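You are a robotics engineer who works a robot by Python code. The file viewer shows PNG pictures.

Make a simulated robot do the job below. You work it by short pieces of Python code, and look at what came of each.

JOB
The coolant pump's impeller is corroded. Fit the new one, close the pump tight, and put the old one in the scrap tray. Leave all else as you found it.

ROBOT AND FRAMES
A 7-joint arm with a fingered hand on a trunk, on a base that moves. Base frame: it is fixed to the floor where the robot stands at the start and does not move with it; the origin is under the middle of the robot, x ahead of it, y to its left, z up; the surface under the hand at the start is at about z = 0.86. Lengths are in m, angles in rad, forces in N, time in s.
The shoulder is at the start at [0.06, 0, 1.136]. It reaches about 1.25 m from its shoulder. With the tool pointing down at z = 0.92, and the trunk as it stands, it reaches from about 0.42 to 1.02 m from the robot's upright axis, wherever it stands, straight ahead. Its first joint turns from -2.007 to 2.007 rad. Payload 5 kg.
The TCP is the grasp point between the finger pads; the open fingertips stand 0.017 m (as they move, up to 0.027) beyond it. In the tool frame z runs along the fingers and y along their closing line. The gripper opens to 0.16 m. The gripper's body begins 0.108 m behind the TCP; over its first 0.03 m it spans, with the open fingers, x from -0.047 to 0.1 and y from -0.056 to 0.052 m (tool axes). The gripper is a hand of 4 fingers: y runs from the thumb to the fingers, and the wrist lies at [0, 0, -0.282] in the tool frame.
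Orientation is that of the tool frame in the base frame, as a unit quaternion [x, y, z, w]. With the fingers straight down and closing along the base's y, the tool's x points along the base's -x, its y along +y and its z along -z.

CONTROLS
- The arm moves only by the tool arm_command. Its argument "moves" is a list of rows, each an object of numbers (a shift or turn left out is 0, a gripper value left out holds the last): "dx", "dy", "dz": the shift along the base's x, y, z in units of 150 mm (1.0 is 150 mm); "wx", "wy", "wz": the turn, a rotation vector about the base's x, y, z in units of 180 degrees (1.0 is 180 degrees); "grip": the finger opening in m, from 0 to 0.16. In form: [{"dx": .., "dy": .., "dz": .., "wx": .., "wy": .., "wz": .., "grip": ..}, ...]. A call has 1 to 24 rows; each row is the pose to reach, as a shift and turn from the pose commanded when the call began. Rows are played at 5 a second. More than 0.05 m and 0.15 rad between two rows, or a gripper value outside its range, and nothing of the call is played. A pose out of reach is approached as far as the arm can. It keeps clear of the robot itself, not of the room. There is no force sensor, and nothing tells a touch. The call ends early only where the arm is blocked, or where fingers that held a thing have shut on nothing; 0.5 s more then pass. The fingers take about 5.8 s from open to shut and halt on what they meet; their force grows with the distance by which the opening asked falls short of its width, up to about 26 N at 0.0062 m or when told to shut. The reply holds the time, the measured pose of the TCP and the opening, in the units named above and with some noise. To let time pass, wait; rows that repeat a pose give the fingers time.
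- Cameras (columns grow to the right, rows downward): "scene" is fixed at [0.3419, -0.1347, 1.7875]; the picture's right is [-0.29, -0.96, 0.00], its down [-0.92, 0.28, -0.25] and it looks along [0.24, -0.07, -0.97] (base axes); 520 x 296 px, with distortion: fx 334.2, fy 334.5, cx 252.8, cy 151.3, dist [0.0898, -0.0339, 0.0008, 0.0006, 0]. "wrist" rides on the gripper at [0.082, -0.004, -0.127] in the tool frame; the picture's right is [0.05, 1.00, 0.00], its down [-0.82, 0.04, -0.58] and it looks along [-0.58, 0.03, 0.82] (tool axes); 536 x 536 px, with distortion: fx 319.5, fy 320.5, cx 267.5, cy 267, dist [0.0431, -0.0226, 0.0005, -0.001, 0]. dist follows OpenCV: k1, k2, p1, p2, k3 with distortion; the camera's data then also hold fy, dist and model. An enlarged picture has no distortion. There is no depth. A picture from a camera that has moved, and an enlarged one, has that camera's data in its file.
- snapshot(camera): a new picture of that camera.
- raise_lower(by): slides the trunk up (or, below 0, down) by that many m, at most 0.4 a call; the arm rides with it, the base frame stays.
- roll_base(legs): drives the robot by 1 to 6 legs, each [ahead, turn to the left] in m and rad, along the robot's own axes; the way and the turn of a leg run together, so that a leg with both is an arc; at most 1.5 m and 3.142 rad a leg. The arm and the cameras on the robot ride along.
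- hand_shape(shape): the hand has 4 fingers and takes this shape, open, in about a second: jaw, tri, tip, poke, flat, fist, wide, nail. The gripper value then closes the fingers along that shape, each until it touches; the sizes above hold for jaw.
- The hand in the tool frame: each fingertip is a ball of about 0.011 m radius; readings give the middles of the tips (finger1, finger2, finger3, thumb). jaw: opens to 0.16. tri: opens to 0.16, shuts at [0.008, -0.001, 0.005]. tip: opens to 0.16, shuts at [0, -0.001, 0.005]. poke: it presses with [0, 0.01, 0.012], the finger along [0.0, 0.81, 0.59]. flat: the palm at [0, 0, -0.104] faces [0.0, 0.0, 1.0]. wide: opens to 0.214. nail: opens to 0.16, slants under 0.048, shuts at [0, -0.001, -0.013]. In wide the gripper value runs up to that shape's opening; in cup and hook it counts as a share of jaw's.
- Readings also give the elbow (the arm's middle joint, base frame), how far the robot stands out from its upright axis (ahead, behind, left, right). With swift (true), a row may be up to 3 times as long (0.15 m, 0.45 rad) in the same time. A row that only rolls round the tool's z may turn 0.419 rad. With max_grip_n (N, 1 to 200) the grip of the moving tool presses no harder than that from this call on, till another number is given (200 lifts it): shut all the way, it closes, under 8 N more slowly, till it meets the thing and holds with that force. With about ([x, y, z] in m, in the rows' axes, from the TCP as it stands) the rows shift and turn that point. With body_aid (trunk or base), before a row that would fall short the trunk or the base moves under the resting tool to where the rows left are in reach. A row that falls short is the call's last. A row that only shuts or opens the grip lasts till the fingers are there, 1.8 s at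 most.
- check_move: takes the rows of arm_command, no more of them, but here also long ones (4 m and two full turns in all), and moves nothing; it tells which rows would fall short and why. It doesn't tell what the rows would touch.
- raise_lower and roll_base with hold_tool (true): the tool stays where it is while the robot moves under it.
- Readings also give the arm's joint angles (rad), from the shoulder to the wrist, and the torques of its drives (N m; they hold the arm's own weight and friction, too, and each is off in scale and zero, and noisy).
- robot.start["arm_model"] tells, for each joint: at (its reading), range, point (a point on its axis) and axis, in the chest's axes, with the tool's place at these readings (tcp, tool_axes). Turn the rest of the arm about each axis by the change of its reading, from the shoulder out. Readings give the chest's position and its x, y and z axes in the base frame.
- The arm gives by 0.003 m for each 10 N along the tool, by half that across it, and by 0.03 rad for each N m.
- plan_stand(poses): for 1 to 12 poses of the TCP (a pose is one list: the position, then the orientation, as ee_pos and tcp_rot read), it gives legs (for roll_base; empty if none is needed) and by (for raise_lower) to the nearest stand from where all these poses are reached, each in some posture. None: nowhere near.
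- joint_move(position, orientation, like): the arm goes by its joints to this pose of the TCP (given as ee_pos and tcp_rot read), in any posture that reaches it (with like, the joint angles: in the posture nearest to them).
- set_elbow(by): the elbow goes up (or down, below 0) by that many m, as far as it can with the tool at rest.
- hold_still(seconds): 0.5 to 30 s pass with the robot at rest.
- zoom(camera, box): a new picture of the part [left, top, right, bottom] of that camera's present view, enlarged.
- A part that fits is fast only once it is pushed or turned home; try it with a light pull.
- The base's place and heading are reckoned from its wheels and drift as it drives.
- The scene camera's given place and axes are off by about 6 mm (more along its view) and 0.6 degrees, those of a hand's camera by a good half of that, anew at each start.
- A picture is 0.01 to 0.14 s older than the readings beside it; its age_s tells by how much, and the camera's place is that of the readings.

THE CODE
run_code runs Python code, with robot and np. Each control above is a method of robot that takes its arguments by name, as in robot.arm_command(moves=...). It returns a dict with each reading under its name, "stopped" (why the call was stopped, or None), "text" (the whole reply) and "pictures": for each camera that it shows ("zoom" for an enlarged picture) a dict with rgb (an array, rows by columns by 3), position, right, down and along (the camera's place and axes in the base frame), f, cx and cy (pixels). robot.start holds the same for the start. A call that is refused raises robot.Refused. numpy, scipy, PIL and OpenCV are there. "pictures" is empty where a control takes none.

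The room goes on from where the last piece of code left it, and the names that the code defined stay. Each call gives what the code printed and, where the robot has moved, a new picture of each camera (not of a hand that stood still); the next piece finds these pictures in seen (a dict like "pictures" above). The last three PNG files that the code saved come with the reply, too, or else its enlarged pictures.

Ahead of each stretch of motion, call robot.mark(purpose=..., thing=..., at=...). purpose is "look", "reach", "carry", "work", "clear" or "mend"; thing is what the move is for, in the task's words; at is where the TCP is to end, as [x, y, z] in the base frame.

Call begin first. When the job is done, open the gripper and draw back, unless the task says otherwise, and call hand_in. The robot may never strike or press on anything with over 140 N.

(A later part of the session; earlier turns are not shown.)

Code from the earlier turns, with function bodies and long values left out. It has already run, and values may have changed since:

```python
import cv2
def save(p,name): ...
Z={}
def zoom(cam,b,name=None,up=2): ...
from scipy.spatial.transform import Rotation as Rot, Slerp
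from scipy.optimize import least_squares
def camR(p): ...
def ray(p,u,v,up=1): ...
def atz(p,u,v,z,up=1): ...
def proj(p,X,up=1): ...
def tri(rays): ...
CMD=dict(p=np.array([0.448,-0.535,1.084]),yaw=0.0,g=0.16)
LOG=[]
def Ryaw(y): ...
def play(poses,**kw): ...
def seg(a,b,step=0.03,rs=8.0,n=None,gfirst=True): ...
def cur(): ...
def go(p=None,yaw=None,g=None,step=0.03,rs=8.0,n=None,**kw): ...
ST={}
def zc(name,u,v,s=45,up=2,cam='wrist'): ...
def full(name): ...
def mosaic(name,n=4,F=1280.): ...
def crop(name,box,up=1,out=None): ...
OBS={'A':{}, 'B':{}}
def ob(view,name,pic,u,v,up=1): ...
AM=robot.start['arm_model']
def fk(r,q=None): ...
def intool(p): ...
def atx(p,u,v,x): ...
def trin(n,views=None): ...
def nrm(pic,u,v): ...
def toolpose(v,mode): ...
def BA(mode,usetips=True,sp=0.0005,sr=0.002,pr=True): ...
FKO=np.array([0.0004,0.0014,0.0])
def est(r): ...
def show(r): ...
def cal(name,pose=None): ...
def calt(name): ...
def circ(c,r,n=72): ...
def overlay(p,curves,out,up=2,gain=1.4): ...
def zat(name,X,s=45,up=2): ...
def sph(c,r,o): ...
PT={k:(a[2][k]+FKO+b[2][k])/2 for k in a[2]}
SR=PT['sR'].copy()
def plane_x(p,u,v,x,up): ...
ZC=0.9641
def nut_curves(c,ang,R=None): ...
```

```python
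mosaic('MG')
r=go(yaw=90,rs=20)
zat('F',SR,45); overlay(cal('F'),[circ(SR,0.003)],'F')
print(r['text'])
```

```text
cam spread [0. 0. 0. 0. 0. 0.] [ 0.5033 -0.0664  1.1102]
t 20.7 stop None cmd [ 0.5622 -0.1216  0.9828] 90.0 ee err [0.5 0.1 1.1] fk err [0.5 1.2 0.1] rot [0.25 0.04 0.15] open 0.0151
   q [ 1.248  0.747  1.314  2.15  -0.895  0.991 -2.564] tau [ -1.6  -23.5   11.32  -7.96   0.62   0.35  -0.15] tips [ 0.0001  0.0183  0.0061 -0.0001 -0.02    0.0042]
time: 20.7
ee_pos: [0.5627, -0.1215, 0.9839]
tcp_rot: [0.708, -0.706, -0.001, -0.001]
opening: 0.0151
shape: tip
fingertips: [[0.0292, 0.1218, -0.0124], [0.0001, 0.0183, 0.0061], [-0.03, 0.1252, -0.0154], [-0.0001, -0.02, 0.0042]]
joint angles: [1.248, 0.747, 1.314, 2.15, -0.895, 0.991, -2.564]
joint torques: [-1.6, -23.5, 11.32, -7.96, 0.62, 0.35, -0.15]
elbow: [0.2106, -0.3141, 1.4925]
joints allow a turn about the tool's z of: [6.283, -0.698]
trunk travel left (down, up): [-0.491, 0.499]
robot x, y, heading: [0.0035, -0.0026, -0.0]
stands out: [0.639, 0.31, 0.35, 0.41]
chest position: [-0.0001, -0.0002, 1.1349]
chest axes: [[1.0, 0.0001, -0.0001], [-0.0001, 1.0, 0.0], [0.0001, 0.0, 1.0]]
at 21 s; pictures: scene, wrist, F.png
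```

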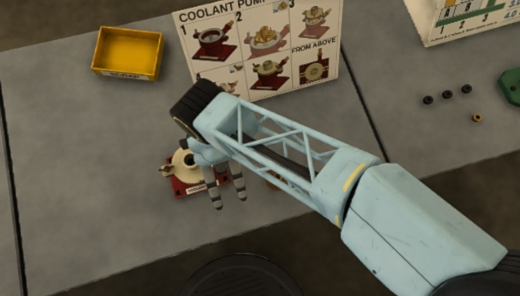

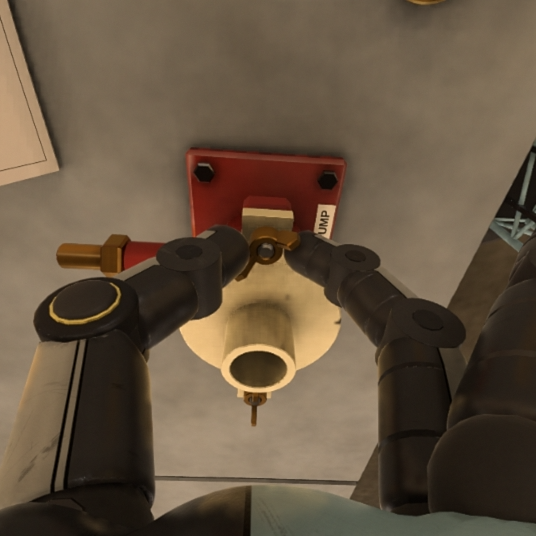

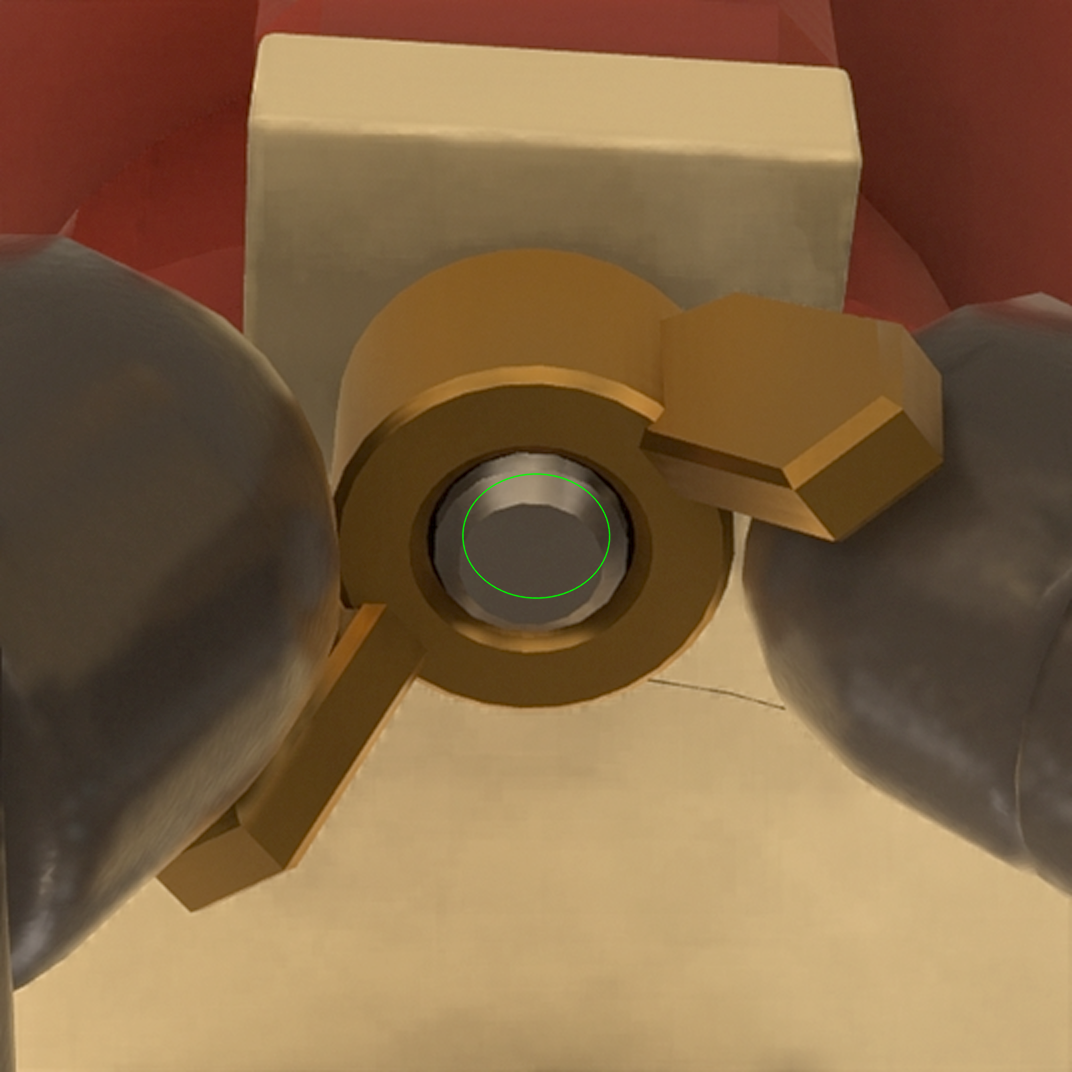

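```python
def orbit(c,z0,z1,th0,th1,g1=0.04,rad=0.0205,dth=30):
    """finger2 circles the stud c; the hand keeps its yaw"""
    n=int(np.ceil(abs(th1-th0)/dth-1e-9)); ty=Ryaw(CMD['yaw']).apply([0,1,0]); out=[]; g=CMD['g']
    for i in range(1,n+1):
        th=np.radians(th0+(th1-th0)*i/n); g=g+np.clip(g1-g,-0.005,0.005)
        out.append((np.array([c[0]+rad*np.cos(th),c[1]+rad*np.sin(th),z0+(z1-z0)*i/n])-ty*(g/2+0.0108),CMD['yaw'],g1))
    return out
CR=np.array([0.5622,-0.1216])
robot.mark(purpose='work',thing='right wing nut: spin it up the stud',at=[0.5725,-0.1216,0.986])
r=play(orbit(CR,0.9848,0.9863,180,540))
zat('F',SR,45); overlay(cal('F'),[circ(SR,0.003)],'F')
```

```text
t 23.6 stop None cmd [ 0.5725 -0.1216  0.9863] 90.0 ee err [-1.2  0.1 -1. ] fk err [-1.1  1.2 -0.7] rot [ 0.26  0.1  -0.13] open 0.0442
   q [ 1.23   0.752  1.306  2.128 -0.892  1.002 -2.564] tau [  0.11 -24.33   9.57  -9.59   0.04   0.32  -0.01] tips [ 0.0004  0.0366  0.0081  0.0004 -0.0336  0.0037]
at 24 s; pictures: scene, wrist, F.png
```

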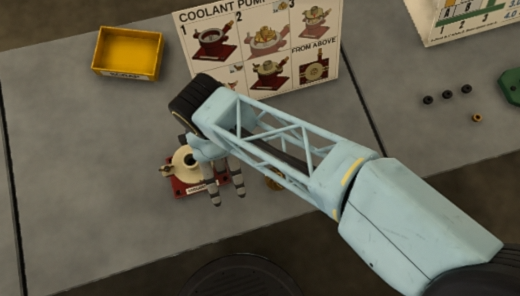

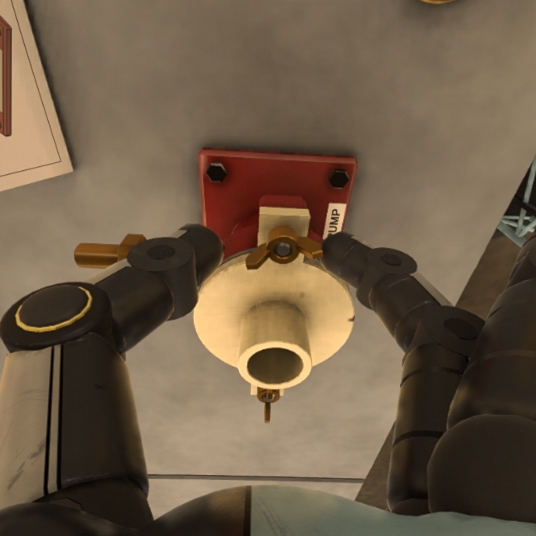

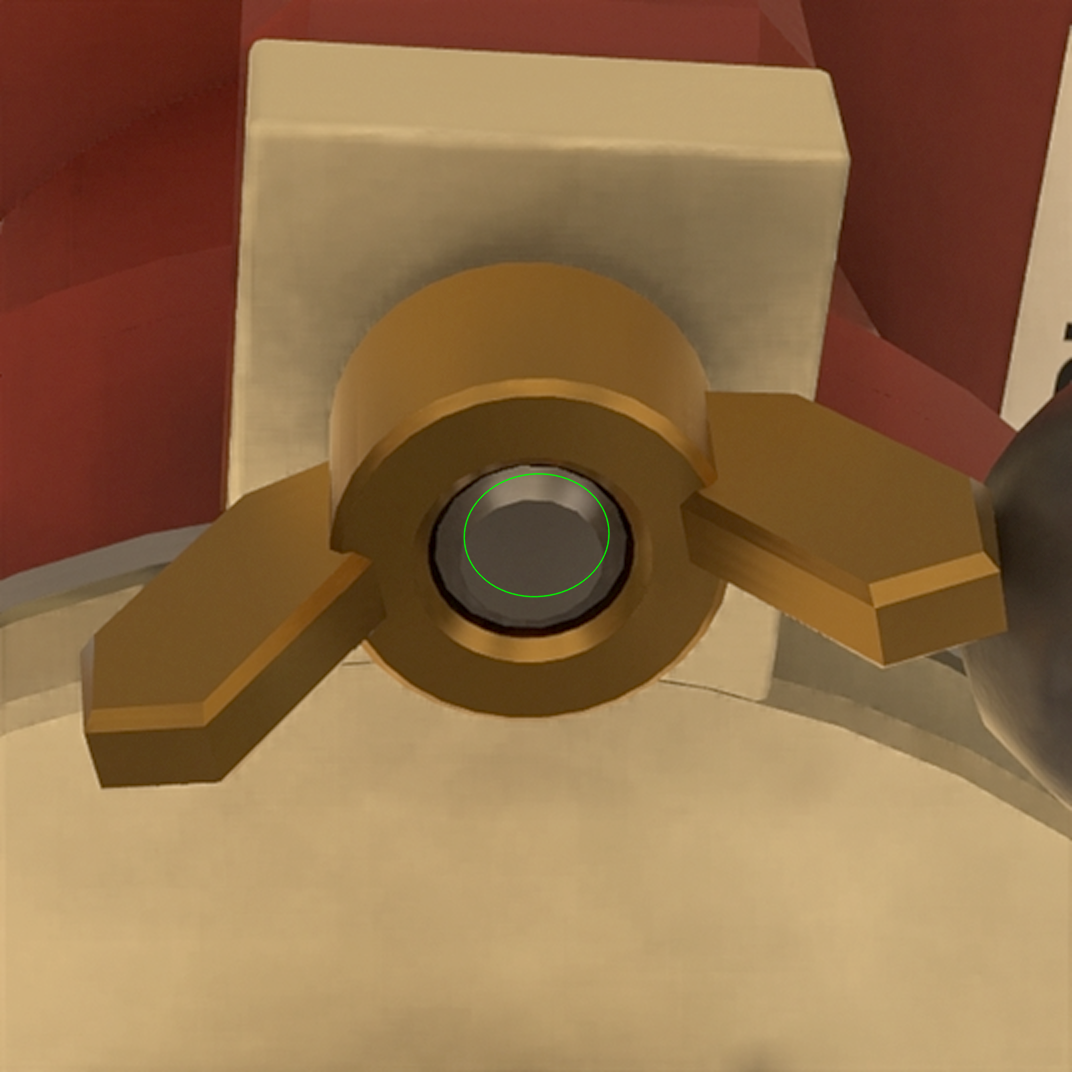

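```python
r=play(orbit(CR,0.9863,0.9863,180,160,dth=10)+orbit(CR,0.9863,0.9868,160,340,dth=22.5))
zat('F',SR,60); overlay(cal('F'),[circ(SR,0.003)],'F')
```

```text
t 26.1 stop None cmd [ 0.6123 -0.1286  0.9868] 90.0 ee err [ 1.   0.3 -0.6] fk err [ 1.6  1.5 -0.6] rot [0.07 0.14 0.11] open 0.0411
   q [ 1.155  0.801  1.267  2.021 -0.906  1.052 -2.587] tau [ -1.55 -27.11  12.54  -9.04   0.67  -0.62   0.07] tips [ 0.      0.0287  0.0061  0.0004 -0.0336  0.0037]
at 26 s; pictures: scene, wrist, F.png
```

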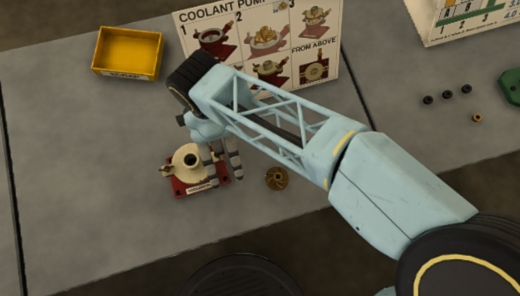

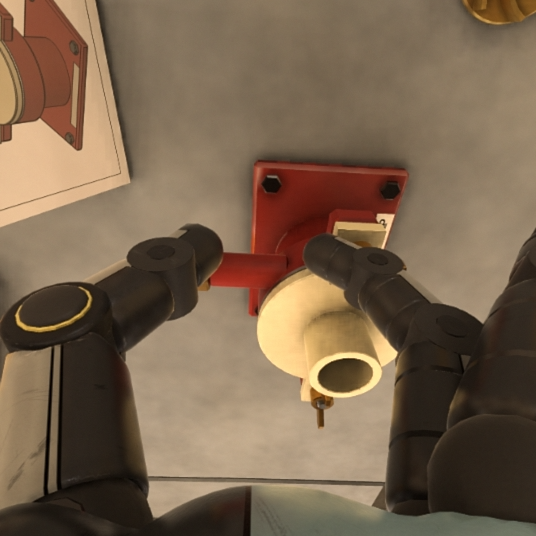

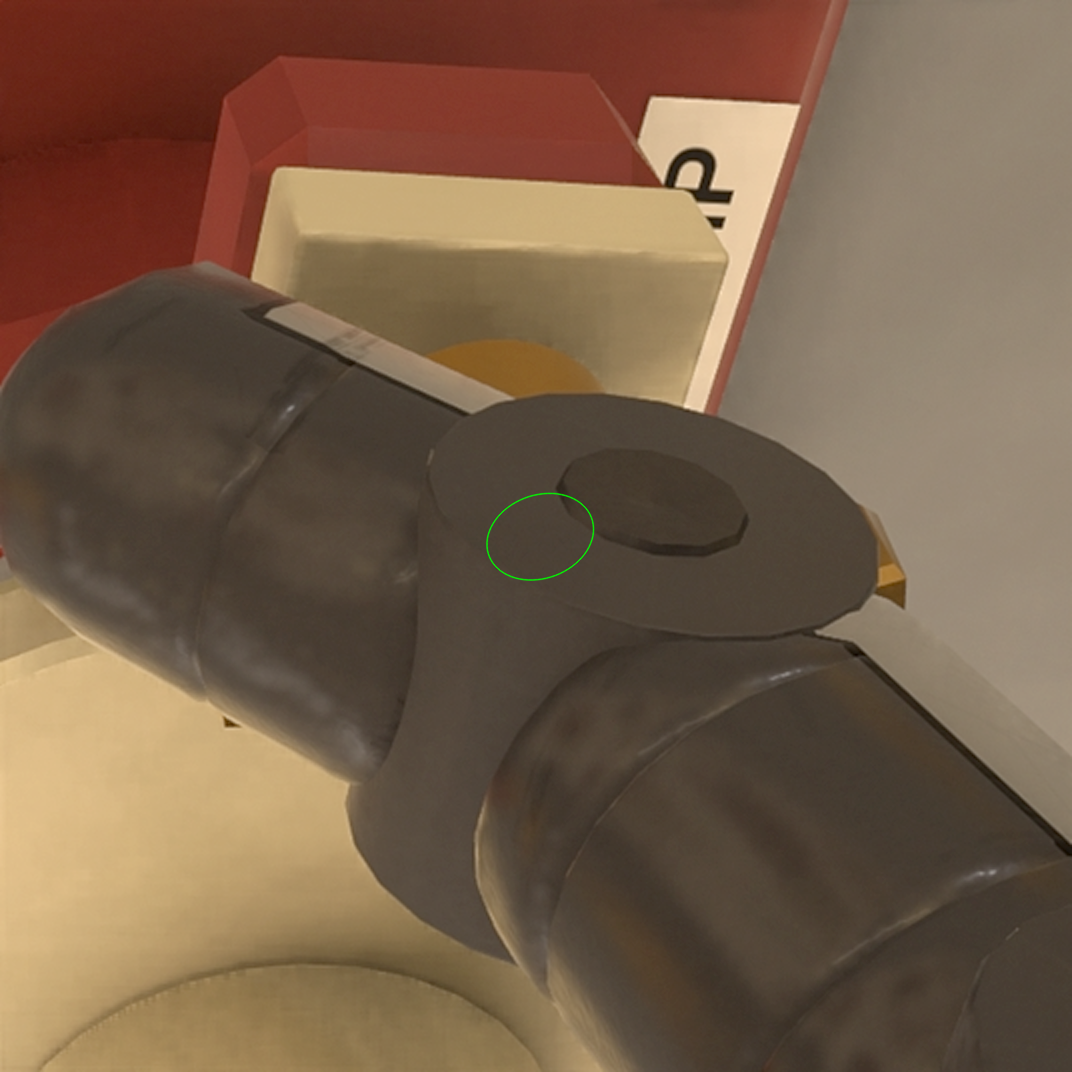

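```python
def jac(r):
    q=np.array(r['joint angles']); T=np.eye(4); ax=[];pts=[]
    for i in range(7):
        a=np.array(AM['axis'][i]); a=a/np.linalg.norm(a); pt=np.array(AM['point'][i])
        ax.append(T[:3,:3]@a); pts.append(T[:3,:3]@pt+T[:3,3])
        R=Rot.from_rotvec(a*(q[i]-AM['at'][i])).as_matrix(); M=np.eye(4); M[:3,:3]=R; M[:3,3]=pt-R@pt; T=T@M
    P=T[:3,:3]@AM['tcp']+T[:3,3]
    return np.array([np.cross(a,P-p) for a,p in zip(ax,pts)]).T,np.array(ax).T
for c,r in LOG:
    Jv,Jw=jac(r); tau=np.array(r['joint torques'])
    print(r['time'],c['yaw'],'F on hand',np.round(-np.linalg.solve(Jv[:2,4:6].T,tau[4:6]-[0.05,0.15]),1),tau[4:])
p=cal('F')
# ear edge as reference
e1=atz(p,300,232,ZC,2); e2=atz(p,728,260,ZC,2); off=(e1+e2)/2-(PT['eR_far']+PT['eR_near'])/2; off[2]=0; print(off)
overlay(p,[circ(np.r_[SR[:2],ZC+h]+off,0.0082) for h in (0.0022,0.0029)]+nut_curves(np.r_[SR[:2],ZC+0.0025]+off,13)[2:4],'F')
zoom('scene',[195,140,245,170],'s1')
```

```text
5.0 -130.0 F on hand [-0.2  0. ] [ 0.05  0.1  -0.13]
7.2 -200.0 F on hand [-0.5  0.8] [-0.1  -0.03 -0.16]
9.7 -268.0 F on hand [-0.2 -0.4] [0.13 0.11 0.07]
10.9 -270.0 F on hand [ 0.7 -0.1] [0.03 0.34 0.01]
12.8 -270.0 F on hand [-5.6  0.5] [ 0.23 -1.42 -0.14]
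14.5 -270.0 F on hand [0.6 0.2] [-0.01  0.31 -0.02]
16.6 -185.0 F on hand [ 1.3 -1.5] [ 0.29  0.58 -0.25]
18.9 -45.0 F on hand [ 0. -1.] [ 0.23  0.12 -0.13]
20.7 90.0 F on hand [ 1.9 -1.6] [ 0.62  0.35 -0.15]
23.6 90.0 F on hand [0.5 0.4] [ 0.04  0.32 -0.01]
26.1 90.0 F on hand [-1.  -3.6] [ 0.67 -0.62  0.07]
[0.001  0.0018 0.    ]
at 26 s; pictures: F.png, s1.png
```

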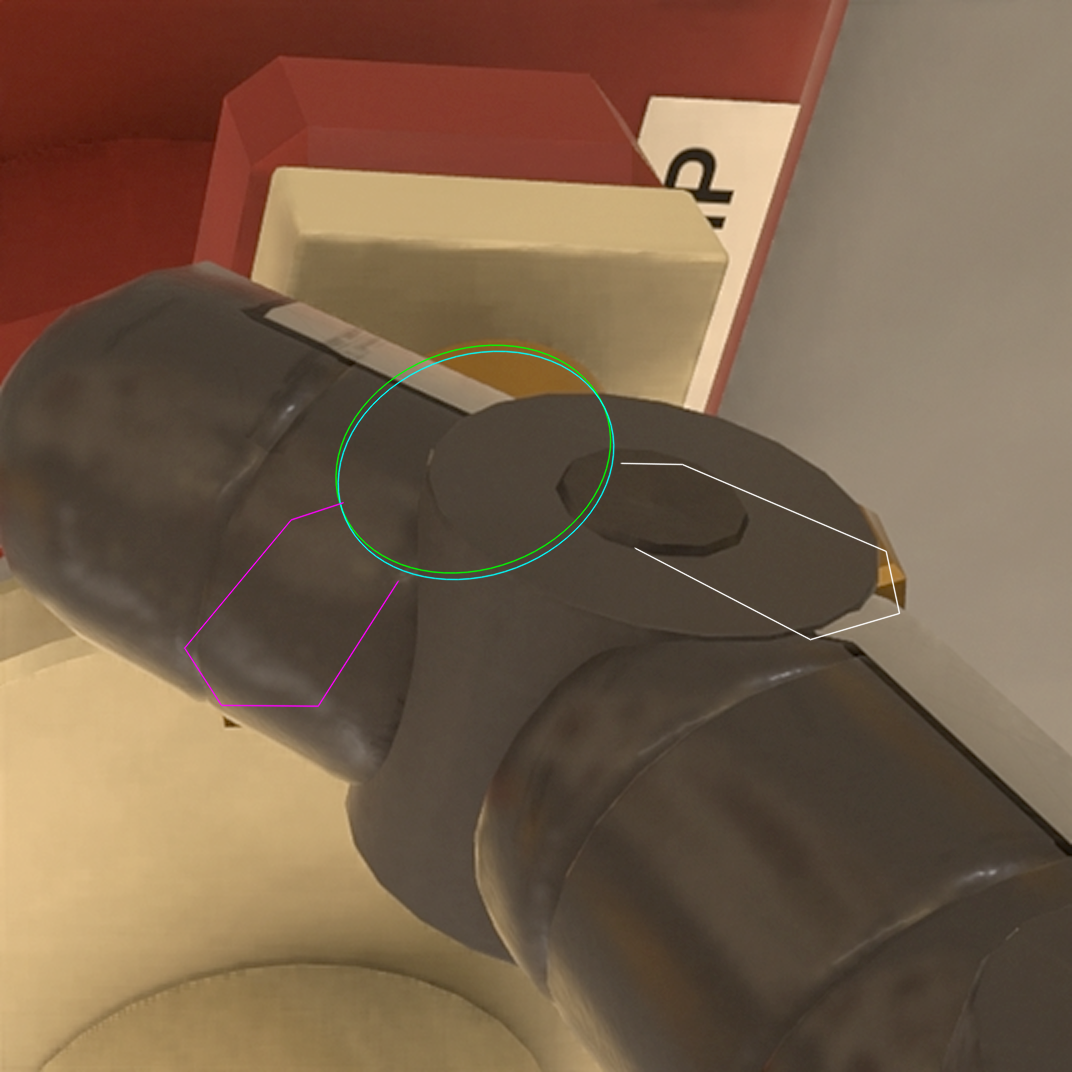

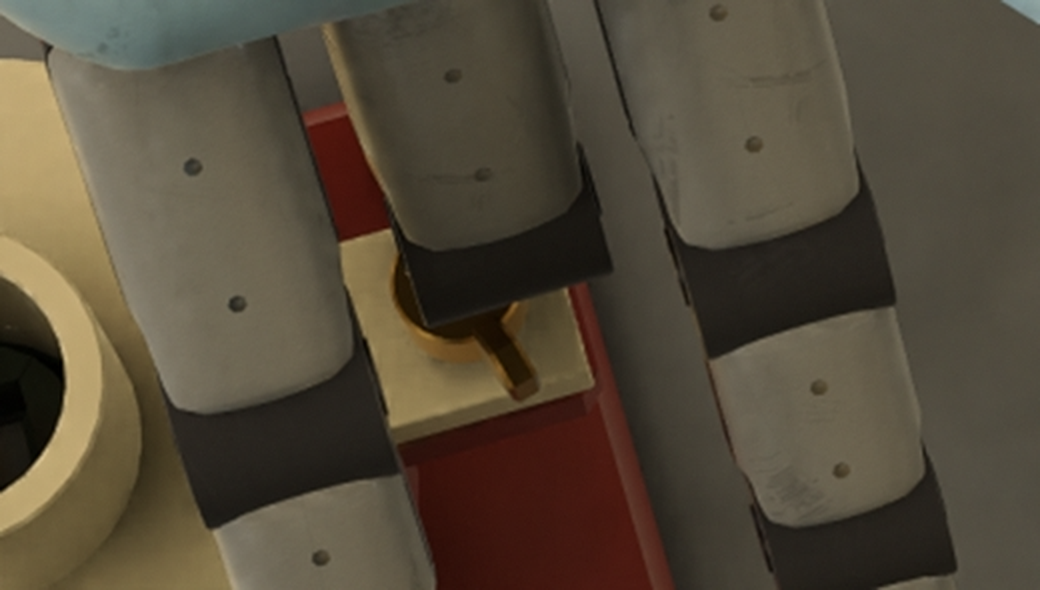

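```python
def force(r):
    Jv,Jw=jac(r); tau=np.array(r['joint torques']); return np.round(-np.linalg.solve(Jv[:2,4:6].T,tau[4:6]-[0.05,0.15]),1)
r=play(orbit(CR+[0,0.0005],0.9865,0.9865,340,510,dth=25)); print(force(r))
zat('F',SR,45); overlay(cal('F'),[circ(SR,0.003)],'F')
```

```text
t 28.0 stop None cmd [ 0.5752 -0.1109  0.9865] 90.0 ee err [ 1.7  0.6 -0.2] fk err [1.1 2.1 0.5] rot [ 0.15  0.09 -0.11] open 0.0433
   q [ 1.204  0.75   1.304  2.122 -0.888  1.004 -2.546] tau [  0.34 -24.63  10.28  -9.25  -0.02   0.65  -0.26] tips [ 0.0007  0.0352  0.0067  0.0004 -0.0336  0.0037]
[1.3 1.2]
at 28 s; pictures: scene, wrist, F.png
```

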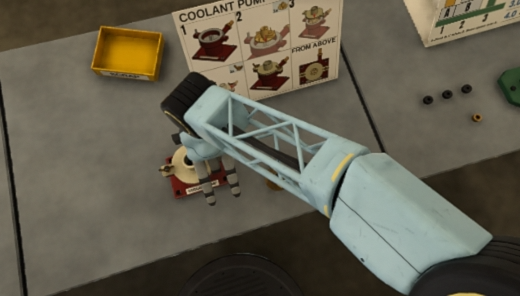

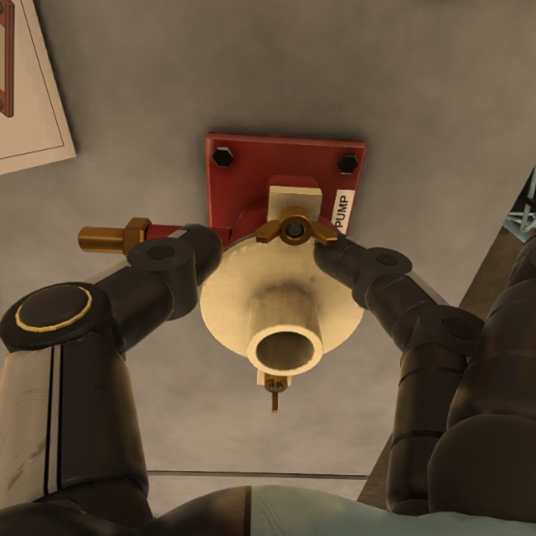

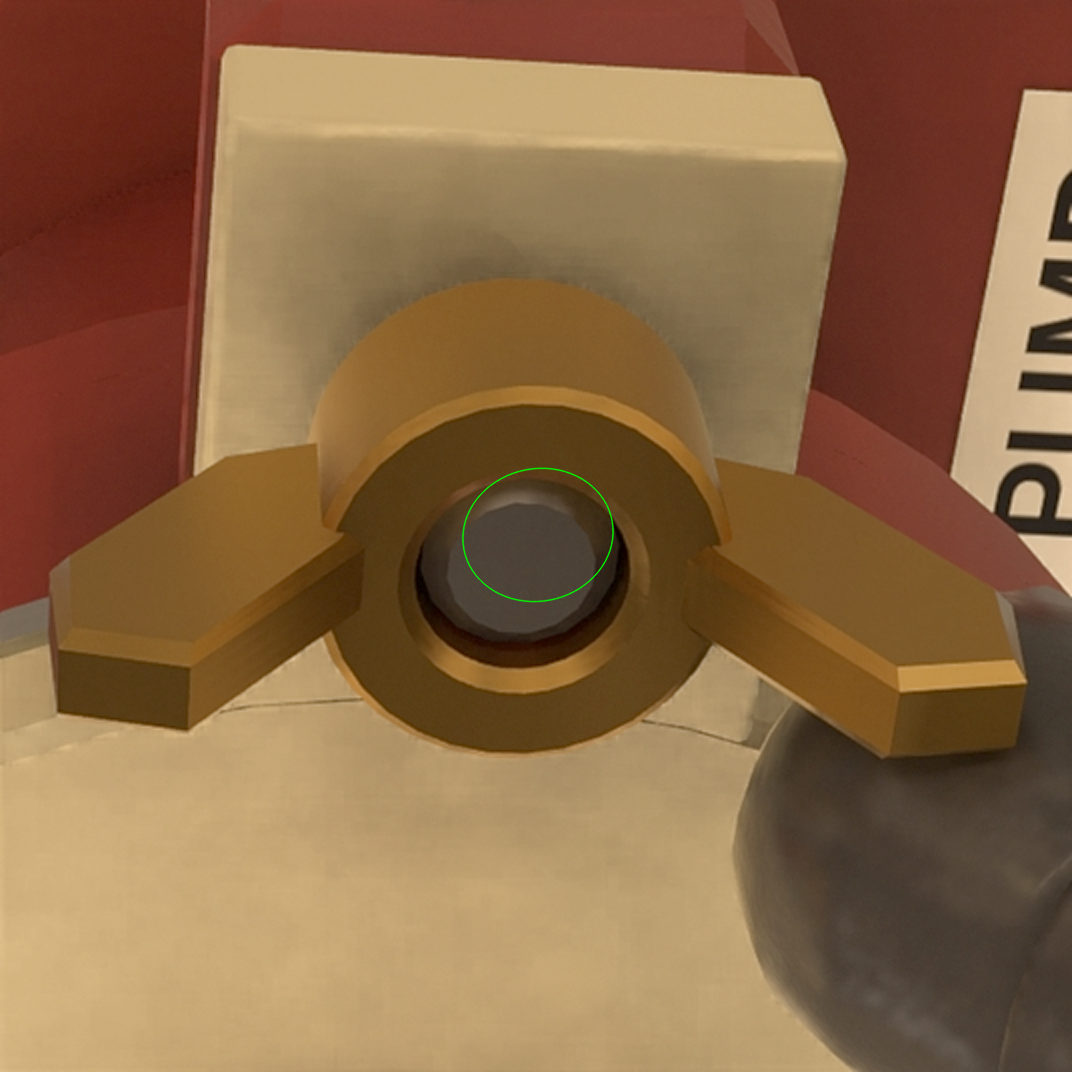

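```python
def orbit(c,z0,z1,th0,th1,g1=0.04,rad=0.0198,rady=0.0175,dth=30):
    n=int(np.ceil(abs(th1-th0)/dth-1e-9)); ty=Ryaw(CMD['yaw']).apply([0,1,0]); out=[]; g=CMD['g']
    for i in range(1,n+1):
        th=np.radians(th0+(th1-th0)*i/n); g=g+np.clip(g1-g,-0.005,0.005)
        u=np.array([np.cos(th),np.sin(th),0]); d=rad*u+(rady-rad)*(u@ty)*ty
        out.append((np.array([c[0],c[1],z0+(z1-z0)*i/n])+d-ty*(g/2+0.0112),CMD['yaw'],g1))
    return out
r=play(orbit(CR,0.987,0.9895,150,870)); print(force(r))
zat('F',SR,45); overlay(cal('F'),[circ(SR,0.003)],'F')
```

```text
t 33.3 stop None cmd [ 0.5782 -0.1117  0.9895] 90.0 ee err [ 0.1  0.7 -1.8] fk err [ 1.   2.  -0.9] rot [ 0.24  0.04 -0.15] open 0.0413
   q [ 1.203  0.754  1.306  2.115 -0.89   1.009 -2.546] tau [ -0.01 -24.83  10.09  -9.13   0.28   0.38  -0.1 ] tips [-0.0003  0.0304  0.0065  0.0004 -0.0336  0.0037]
[ 1.2 -0.3]
at 33 s; pictures: scene, wrist, F.png
```

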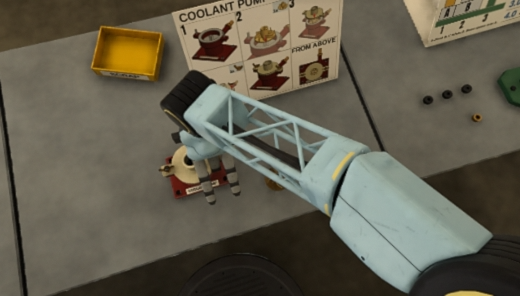

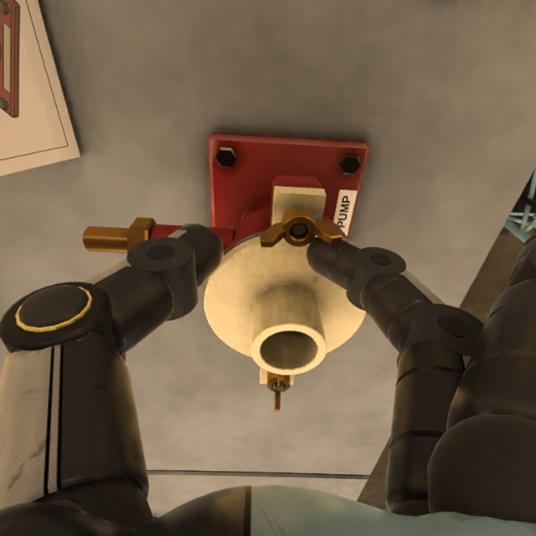

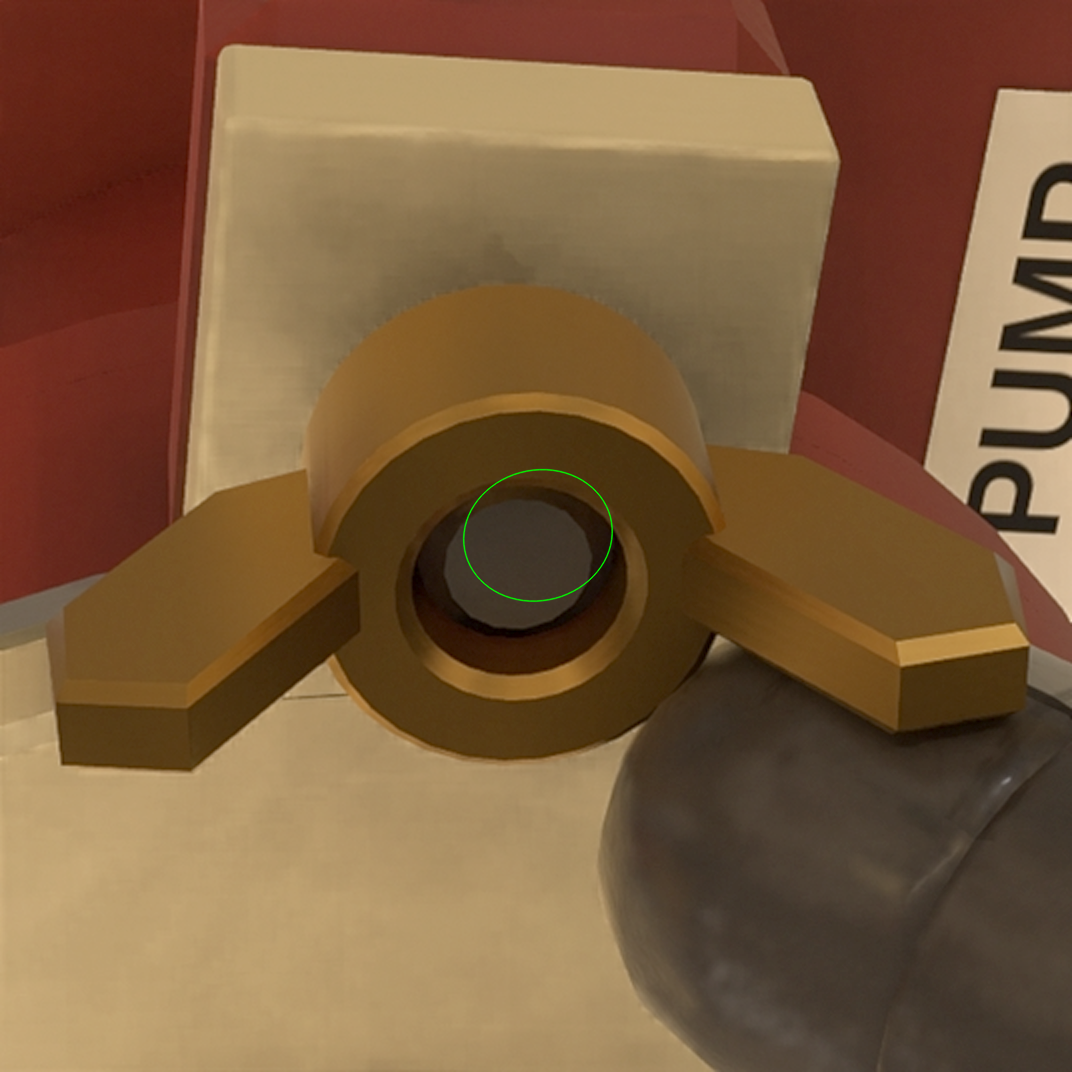

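```python
crop('MG',[750,0,1650,1200],1,'MG_c'); crop('MG',[80,660,520,1060],2.5,'MG_i'); crop('MA',[450,150,750,350],3,'MA_b')
```

```text
at 33 s; pictures: MG_c.png, MG_i.png, MA_b.png
```

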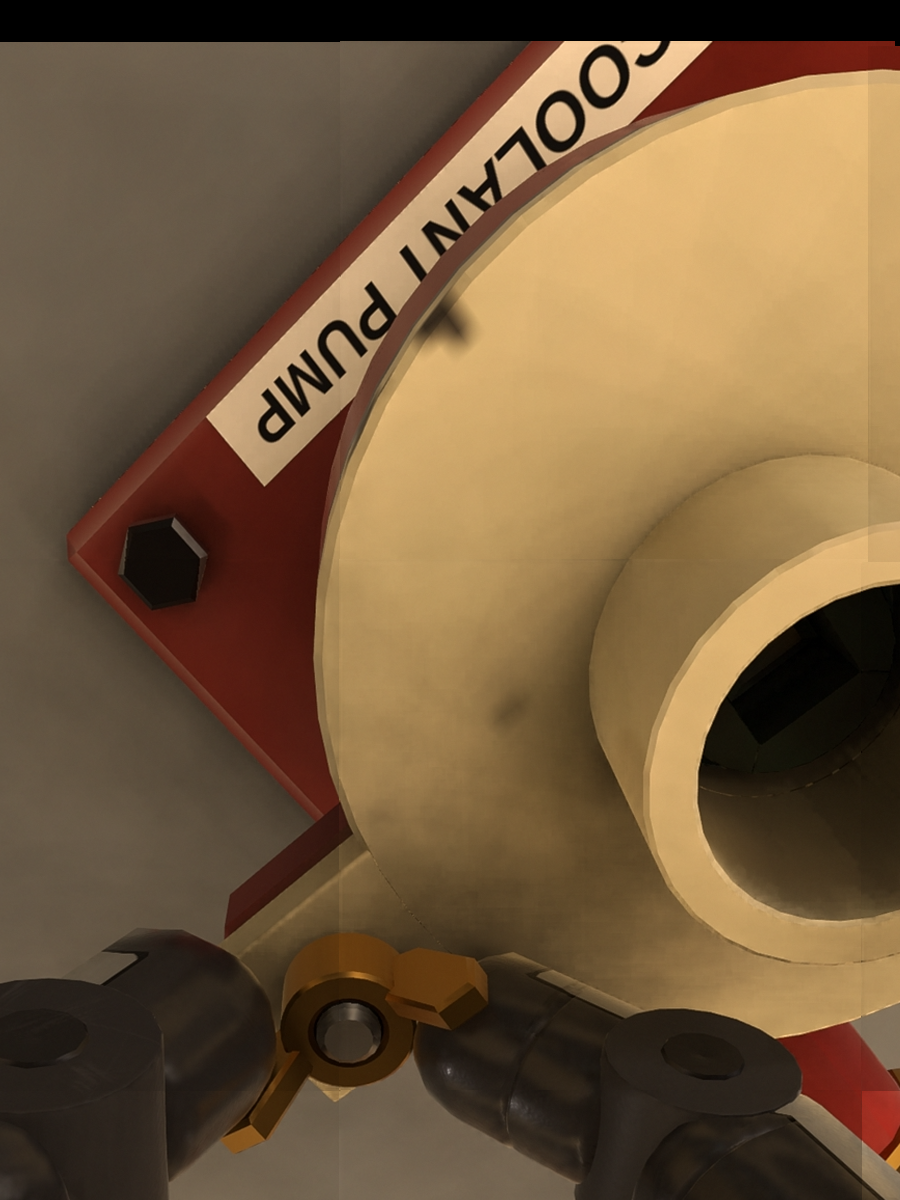

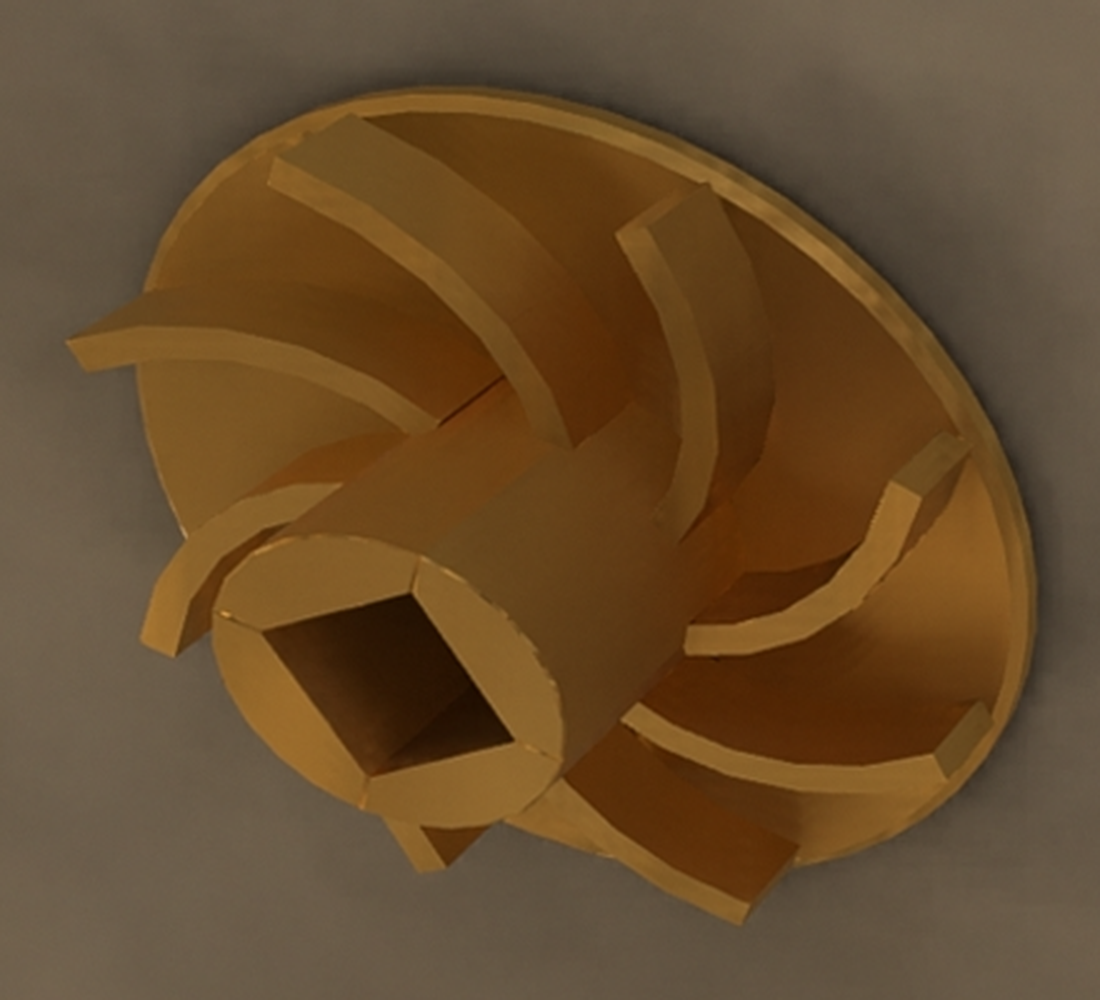

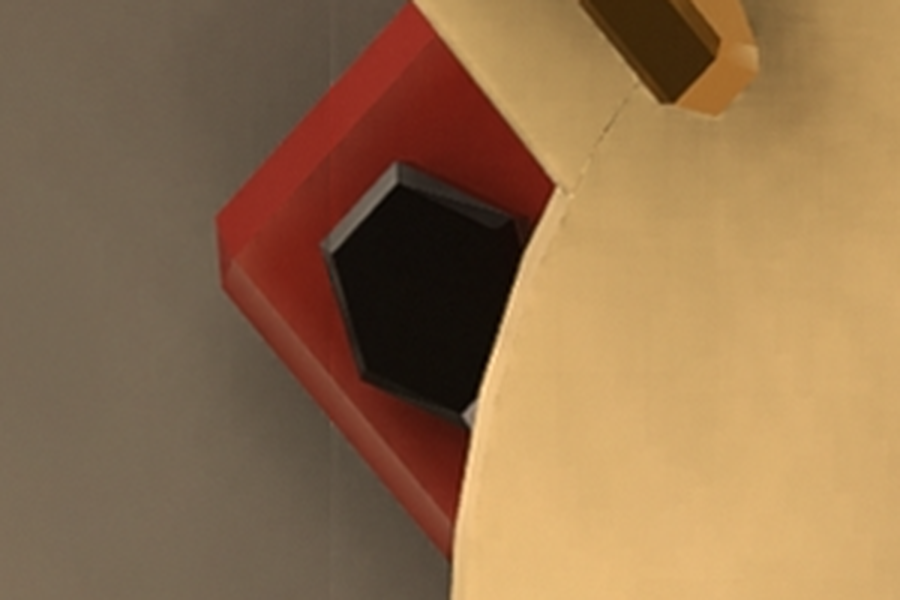

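```python
for n,uv in dict(sR=(348,1039.5),bRnear=(160,567),lab1=(264,486),lab2=(205.5,417),eR_far=(335,1102),jR_near=(372,853)).items(): ob('G',n,'MG_c',*uv)
cg=np.array([(263,631),(411,592),(514,741),(369,776)]); pr=proj(cal('MG_i'),np.array([PT['i%d'%j] for j in (1,2,3,4)]),2.5); pr+=cg.mean(0)-pr.mean(0)
for j in range(4): ob('G','i%d'%(j+1),'MG_i',*cg[np.argmin(np.linalg.norm(cg-pr[j],axis=1))],2.5)
for m in ('cam','ee','fk'): BA(m,True,sp=0.0007)
a=BA('fk',True,0.0007,pr=False); b=BA('ee',True,0.0007,pr=False)
tcC=(a[0]+b[0])/2; RcC=Rot.from_matrix([a[1],b[1]]).mean().as_matrix(); PT={k:(a[2][k]+FKO+b[2][k])/2 for k in a[2]}
SR=PT['sR'].copy(); SL=PT['sL'].copy(); print(tcC)
for k in PT: print(k,PT[k],(PT[k]-SR)*1e3)
```

```text
cam True cost 45.3 dof 89 cam [1.7311 0.5964 1.3959] [ 0.001   0.0472 -0.0535] sd [0.6742 0.4933 0.978 ]
  pose corr [array([ 0.87, -0.88, -1.  , -0.01, -0.02, -0.03]), array([ 0.49,  0.96,  0.42,  0.02, -0.05, -0.07]), array([-0.49,  0.31,  0.31, -0.03,  0.01,  0.  ]), array([ 0.3 , -0.18,  0.24,  0.04,  0.03,  0.07]), array([-1.16, -0.2 ,  0.03, -0.04, -0.01,  0.03])]
   {'sR': array([ 0.5641, -0.1209,  0.9775]), 'sL': array([0.5648, 0.0057, 0.9775]), 'eR_far': array([ 0.5768, -0.1345,  0.9648]), 'k0': array([ 0.7194, -0.1141,  0.8679])} imp [ 0.4786 -0.2597  0.8968] sd sR [0.3469 0.3536 0.9357]
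ee True cost 35.9 dof 89 cam [1.4089 0.5421 1.1802] [-0.0176  0.1927 -0.0609] sd [0.6739 0.4925 0.9807]
  pose corr [array([ 0.46,  0.31, -0.76,  0.05, -0.01, -0.05]), array([-0.24,  0.02,  0.43, -0.02,  0.  , -0.04]), array([-0.08, -0.22, -0.21, -0.09, -0.03,  0.02]), array([0.37, 0.15, 0.37, 0.09, 0.04, 0.04]), array([-0.52, -0.25,  0.17, -0.03, -0.01,  0.02])]
   {'sR': array([ 0.5626, -0.1214,  0.9771]), 'sL': array([0.5633, 0.0049, 0.9771]), 'eR_far': array([ 0.5752, -0.1349,  0.9644]), 'k0': array([ 0.7178, -0.1149,  0.8675])} imp [ 0.4773 -0.2602  0.8963] sd sR [0.3469 0.3534 0.9393]
fk True cost 40.8 dof 89 cam [1.5706 0.1874 1.3789] [-0.0894  0.0984 -0.0837] sd [0.6744 0.4933 0.9798]
  pose corr [array([ 0.35,  0.47, -0.2 ,  0.02,  0.04, -0.09]), array([ 0.31, -0.15, -0.39, -0.03, -0.04, -0.03]), array([-0.23,  0.24, -0.16, -0.07,  0.03, -0.02]), array([ 0.44,  0.23,  0.91,  0.07, -0.01,  0.1 ]), array([-0.86, -0.8 , -0.17, -0.01, -0.04,  0.04])]
   {'sR': array([ 0.5622, -0.1225,  0.9766]), 'sL': array([0.5629, 0.004 , 0.9766]), 'eR_far': array([ 0.5749, -0.1361,  0.9638]), 'k0': array([ 0.7175, -0.1159,  0.867 ])} imp [ 0.4764 -0.2621  0.895 ] sd sR [0.3471 0.3536 0.9377]
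[ 0.0835 -0.0036 -0.1257]
bRfar [ 0.6081 -0.1235  0.879 ] [ 45.4467  -2.204  -97.81  ]
bRnear [ 0.5171 -0.1231  0.8798] [-45.5177  -1.8505 -97.045 ]
eL_far [0.576  0.0183 0.9647] [ 13.3686 139.5056 -12.1457]
eL_near [0.5506 0.0199 0.9635] [-11.9809 141.1986 -13.3093]
eR_far [ 0.5753 -0.1348  0.9641] [ 12.652  -13.5425 -12.7506]
eR_near [ 0.5499 -0.1349  0.964 ] [-12.7472 -13.6105 -12.8177]
hub [ 0.5626 -0.1212  0.9747] [-0.0028  0.0711 -2.1785]
i1 [ 0.4743 -0.2518  0.8958] [ -88.2976 -130.578   -81.0598]
i2 [ 0.4856 -0.2579  0.8956] [ -77.0603 -136.6857  -81.2683]
i3 [ 0.4798 -0.2688  0.8959] [ -82.8457 -147.5521  -80.9731]
i4 [ 0.4686 -0.2632  0.8955] [ -94.049  -141.9542  -81.2906]
jL_far [ 0.5759 -0.0092  0.965 ] [ 13.2987 112.0515 -11.8198]
jR_far [ 0.5753 -0.107   0.9641] [ 12.6879  14.2892 -12.765 ]
jR_near [ 0.5501 -0.1068  0.964 ] [-12.4796  14.4552 -12.8318]
k0 [ 0.7179 -0.1147  0.8673] [ 155.2745    6.5561 -109.5418]
k1 [ 0.7212 -0.1237  0.873 ] [ 158.5878   -2.4465 -103.8541]
lab1 [ 0.5201 -0.1022  0.8739] [ -42.5328   19.0164 -102.8922]
lab2 [ 0.5063 -0.1022  0.8741] [ -56.3204   19.0192 -102.7638]
sL [0.5633 0.0051 0.9769] [  0.6832 126.3904   0.0342]
sR [ 0.5626 -0.1213  0.9768] [0. 0. 0.]
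w0 [ 0.5626 -0.1145  0.9746] [-0.0276  6.7193 -2.2279]
w1 [ 0.5627 -0.1078  0.9846] [ 0.1222 13.4502  7.7644]
w2 [ 0.5626 -0.1029  0.9837] [ 0.0376 18.3672  6.8349]
w3 [ 0.5626 -0.1342  0.9853] [  0.022  -12.9574   8.4676]
w4 [ 0.5626 -0.1395  0.9838] [ -0.0134 -18.2212   6.9527]
at 33 s; pictures: none, as the robot has not moved
```

```python
def pnp(obs,P0,R0_,sp=0.002,sr=0.003,sig=0.0007):
    def res(x):
        t=P0+x[:3]; R=Rot.from_rotvec(x[3:]).as_matrix()@R0_; out=[x[:3]/sp,x[3:]/sr]
        for X,uv in obs:
            c=RcC.T@(R.T@(X-t)-tcC); out.append((c[:2]/c[2]-uv)/sig)
        return np.concatenate(out)
    s=least_squares(res,np.zeros(6),x_scale=0.001,loss='cauchy',f_scale=2.5) if False else least_squares(res,np.zeros(6),x_scale=0.001,loss='soft_l1',f_scale=1.5)
    return P0+s.x[:3],Rot.from_rotvec(s.x[3:]).as_matrix()@R0_,s.fun[6:].reshape(-1,2)
VPOSE={}
for v,m in zip('ABCDG',['MA','MB','MC','MD','MG']):
    P,R,e=pnp([(PT[n],uv) for n,uv in OBS[v].items() if n in PT],*est(ST[m][1])); VPOSE[m]=(P,R)
    print(m,(P-est(ST[m][1])[0])*1e3,np.abs(e).max().round(1))
def ortho(p,X,half,res=0.0001):
    n=int(round(half/res)); g=np.arange(-n,n+1)*res; yy,xx=np.meshgrid(-g,-g)
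    uv=proj(p,np.c_[X[0]+xx.ravel(),X[1]+yy.ravel(),np.full(xx.size,X[2])]).astype(np.float32).reshape(2*n+1,2*n+1,2)
    return cv2.remap(p['rgb'],uv[...,0],uv[...,1],cv2.INTER_LINEAR)
def feat(im):
    g=np.sqrt(im[...,0].astype(np.float32)+5); return cv2.GaussianBlur(g,(0,0),1.5)-cv2.GaussianBlur(g,(0,0),12)
REF={m:cal(m,VPOSE[m]) for m in VPOSE}
LM={}
def addlm(n,X,ref,half): LM[n]=(np.array(X),half,feat(ortho(ref,X,half+0.003))[30:-30,30:-30])
PT['bLfar']=atz(cal('MB_c',VPOSE['MB']),333.5,424.5,0.8792); PT['bLnear']=atz(cal('MA_b',VPOSE['MA']),431,298.5,0.8795,3); print(PT['bLfar'],PT['bLnear'])
addlm('bRfar',PT['bRfar'],REF['MB'],0.009); addlm('bRnear',PT['bRnear'],REF['MD'],0.009); addlm('bLfar',PT['bLfar'],REF['MB'],0.009)
LM['bLnear']=(PT['bLnear'],0.009,LM['bRnear'][2])
addlm('lab1',PT['lab1'],REF['MG'],0.004); addlm('lab2',PT['lab2'],REF['MG'],0.004)
for i,y in enumerate((-0.09,-0.06,-0.04)): addlm('txt%d'%i,[0.5125,y,0.874],REF['MG'],0.005)
addlm('k1',PT['k1'],REF['MD'],0.004)
IMP=np.mean([PT['i%d'%j] for j in (1,2,3,4)],0); addlm('imp',IMP,REF['MA'],0.009)
def vpose(extra=(),names=None,pr=True,thr=0.72):
    P,R=est(LOG[-1][1]); q=dict(robot.start['pictures']['wrist']); M=R@RcC
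    q.update(position=P+R@tcC,right=M[:,0],down=M[:,1],along=M[:,2]); obs=list(extra); used=['x']*len(obs)
    for n,(X,half,T) in LM.items():
        if names and n not in names: continue
        c=(X-q['position'])@M
        if c[2]<=0 or np.abs(c[:2]/c[2]).max()>0.8: continue
        u,v=proj(q,X)[0]; u=np.clip(u,45,491); v=np.clip(v,45,491)
        p=dict(zoom('wrist',[u-45,v-45,u+45,v+45])); p.update({k:q[k] for k in ('position','right','down','along')})
        S=cv2.matchTemplate(feat(ortho(p,X,half+0.008))[30:-30,30:-30],T,cv2.TM_CCOEFF_NORMED); _,sc,_,(j,i)=cv2.minMaxLoc(S)
        if sc<thr: continue
        Y=X+np.array([-(i-50),-(j-50),0])*0.0001; c=(Y-q['position'])@M; obs.append((X,c[:2]/c[2])); used.append('%s %.2f'%(n,sc))
    P2,R2,e=pnp(obs,P,R)
    if pr: print('vpose',P2,'vs cmd',np.round((P2-CMD['p'])*1e3,1),'vs est',np.round((P2-P)*1e3,1),'rot',np.round(np.degrees((Rot.from_matrix(R2)*Rcmd().inv()).as_rotvec()),2),[(u,np.round(np.linalg.norm(x),1).item()) for u,x in zip(used,e)])
    return P2,R2
def pix(name,u,v,up=2):
    p=Z[name]; return np.array([((u+.5)/up-.5-p['cx'])/p['f'],((v+.5)/up-.5-p['cy'])/p['f']])
CMD['tilt']=np.zeros(2)
def Rof(yaw,tilt): return Ryaw(yaw)*Rot.from_rotvec(np.radians([tilt[0],tilt[1],0]))
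def Rcmd(): return Rof(CMD['yaw'],CMD['tilt'])
vp=vpose(); vp=vpose([(SR,pix('F',518,563))])
overlay(cal('F',vp),nut_curves(np.r_[SR[:2],ZC+0.0041],5),'F')
```

```text
MA [ 0.3543  0.3381 -0.3949] 1.5
MB [ 0.0075 -0.075  -0.0976] 1.2
MC [-0.1614  0.1504 -0.0786] 2.3
MD [0.4469 0.1333 0.8343] 2.7
MG [-0.7802 -0.6268  0.075 ] 3.3
[0.6089 0.007  0.8792] [0.5182 0.0077 0.8795]
vpose [ 0.5781 -0.1111  0.9882] vs cmd [-0.2  0.6 -1.3] vs est [-0.9 -0.9 -0.1] rot [ 0.25  0.04 -0.11] [('bRfar 0.90', 0.4), ('bRnear 0.97', 1.2), ('lab1 0.99', 0.4), ('lab2 0.86', 0.6), ('txt0 0.99', 0.2), ('k1 0.99', 0.1)]
vpose [ 0.5783 -0.1112  0.9882] vs cmd [ 0.1  0.5 -1.3] vs est [-0.6 -1.  -0. ] rot [ 0.33  0.13 -0.06] [('x', 0.4), ('bRfar 0.90', 0.8), ('bRnear 0.97', 1.0), ('lab1 0.99', 0.3), ('lab2 0.86', 0.7), ('txt0 0.99', 0.1), ('k1 0.99', 0.2)]
at 33 s; pictures: F.png
```

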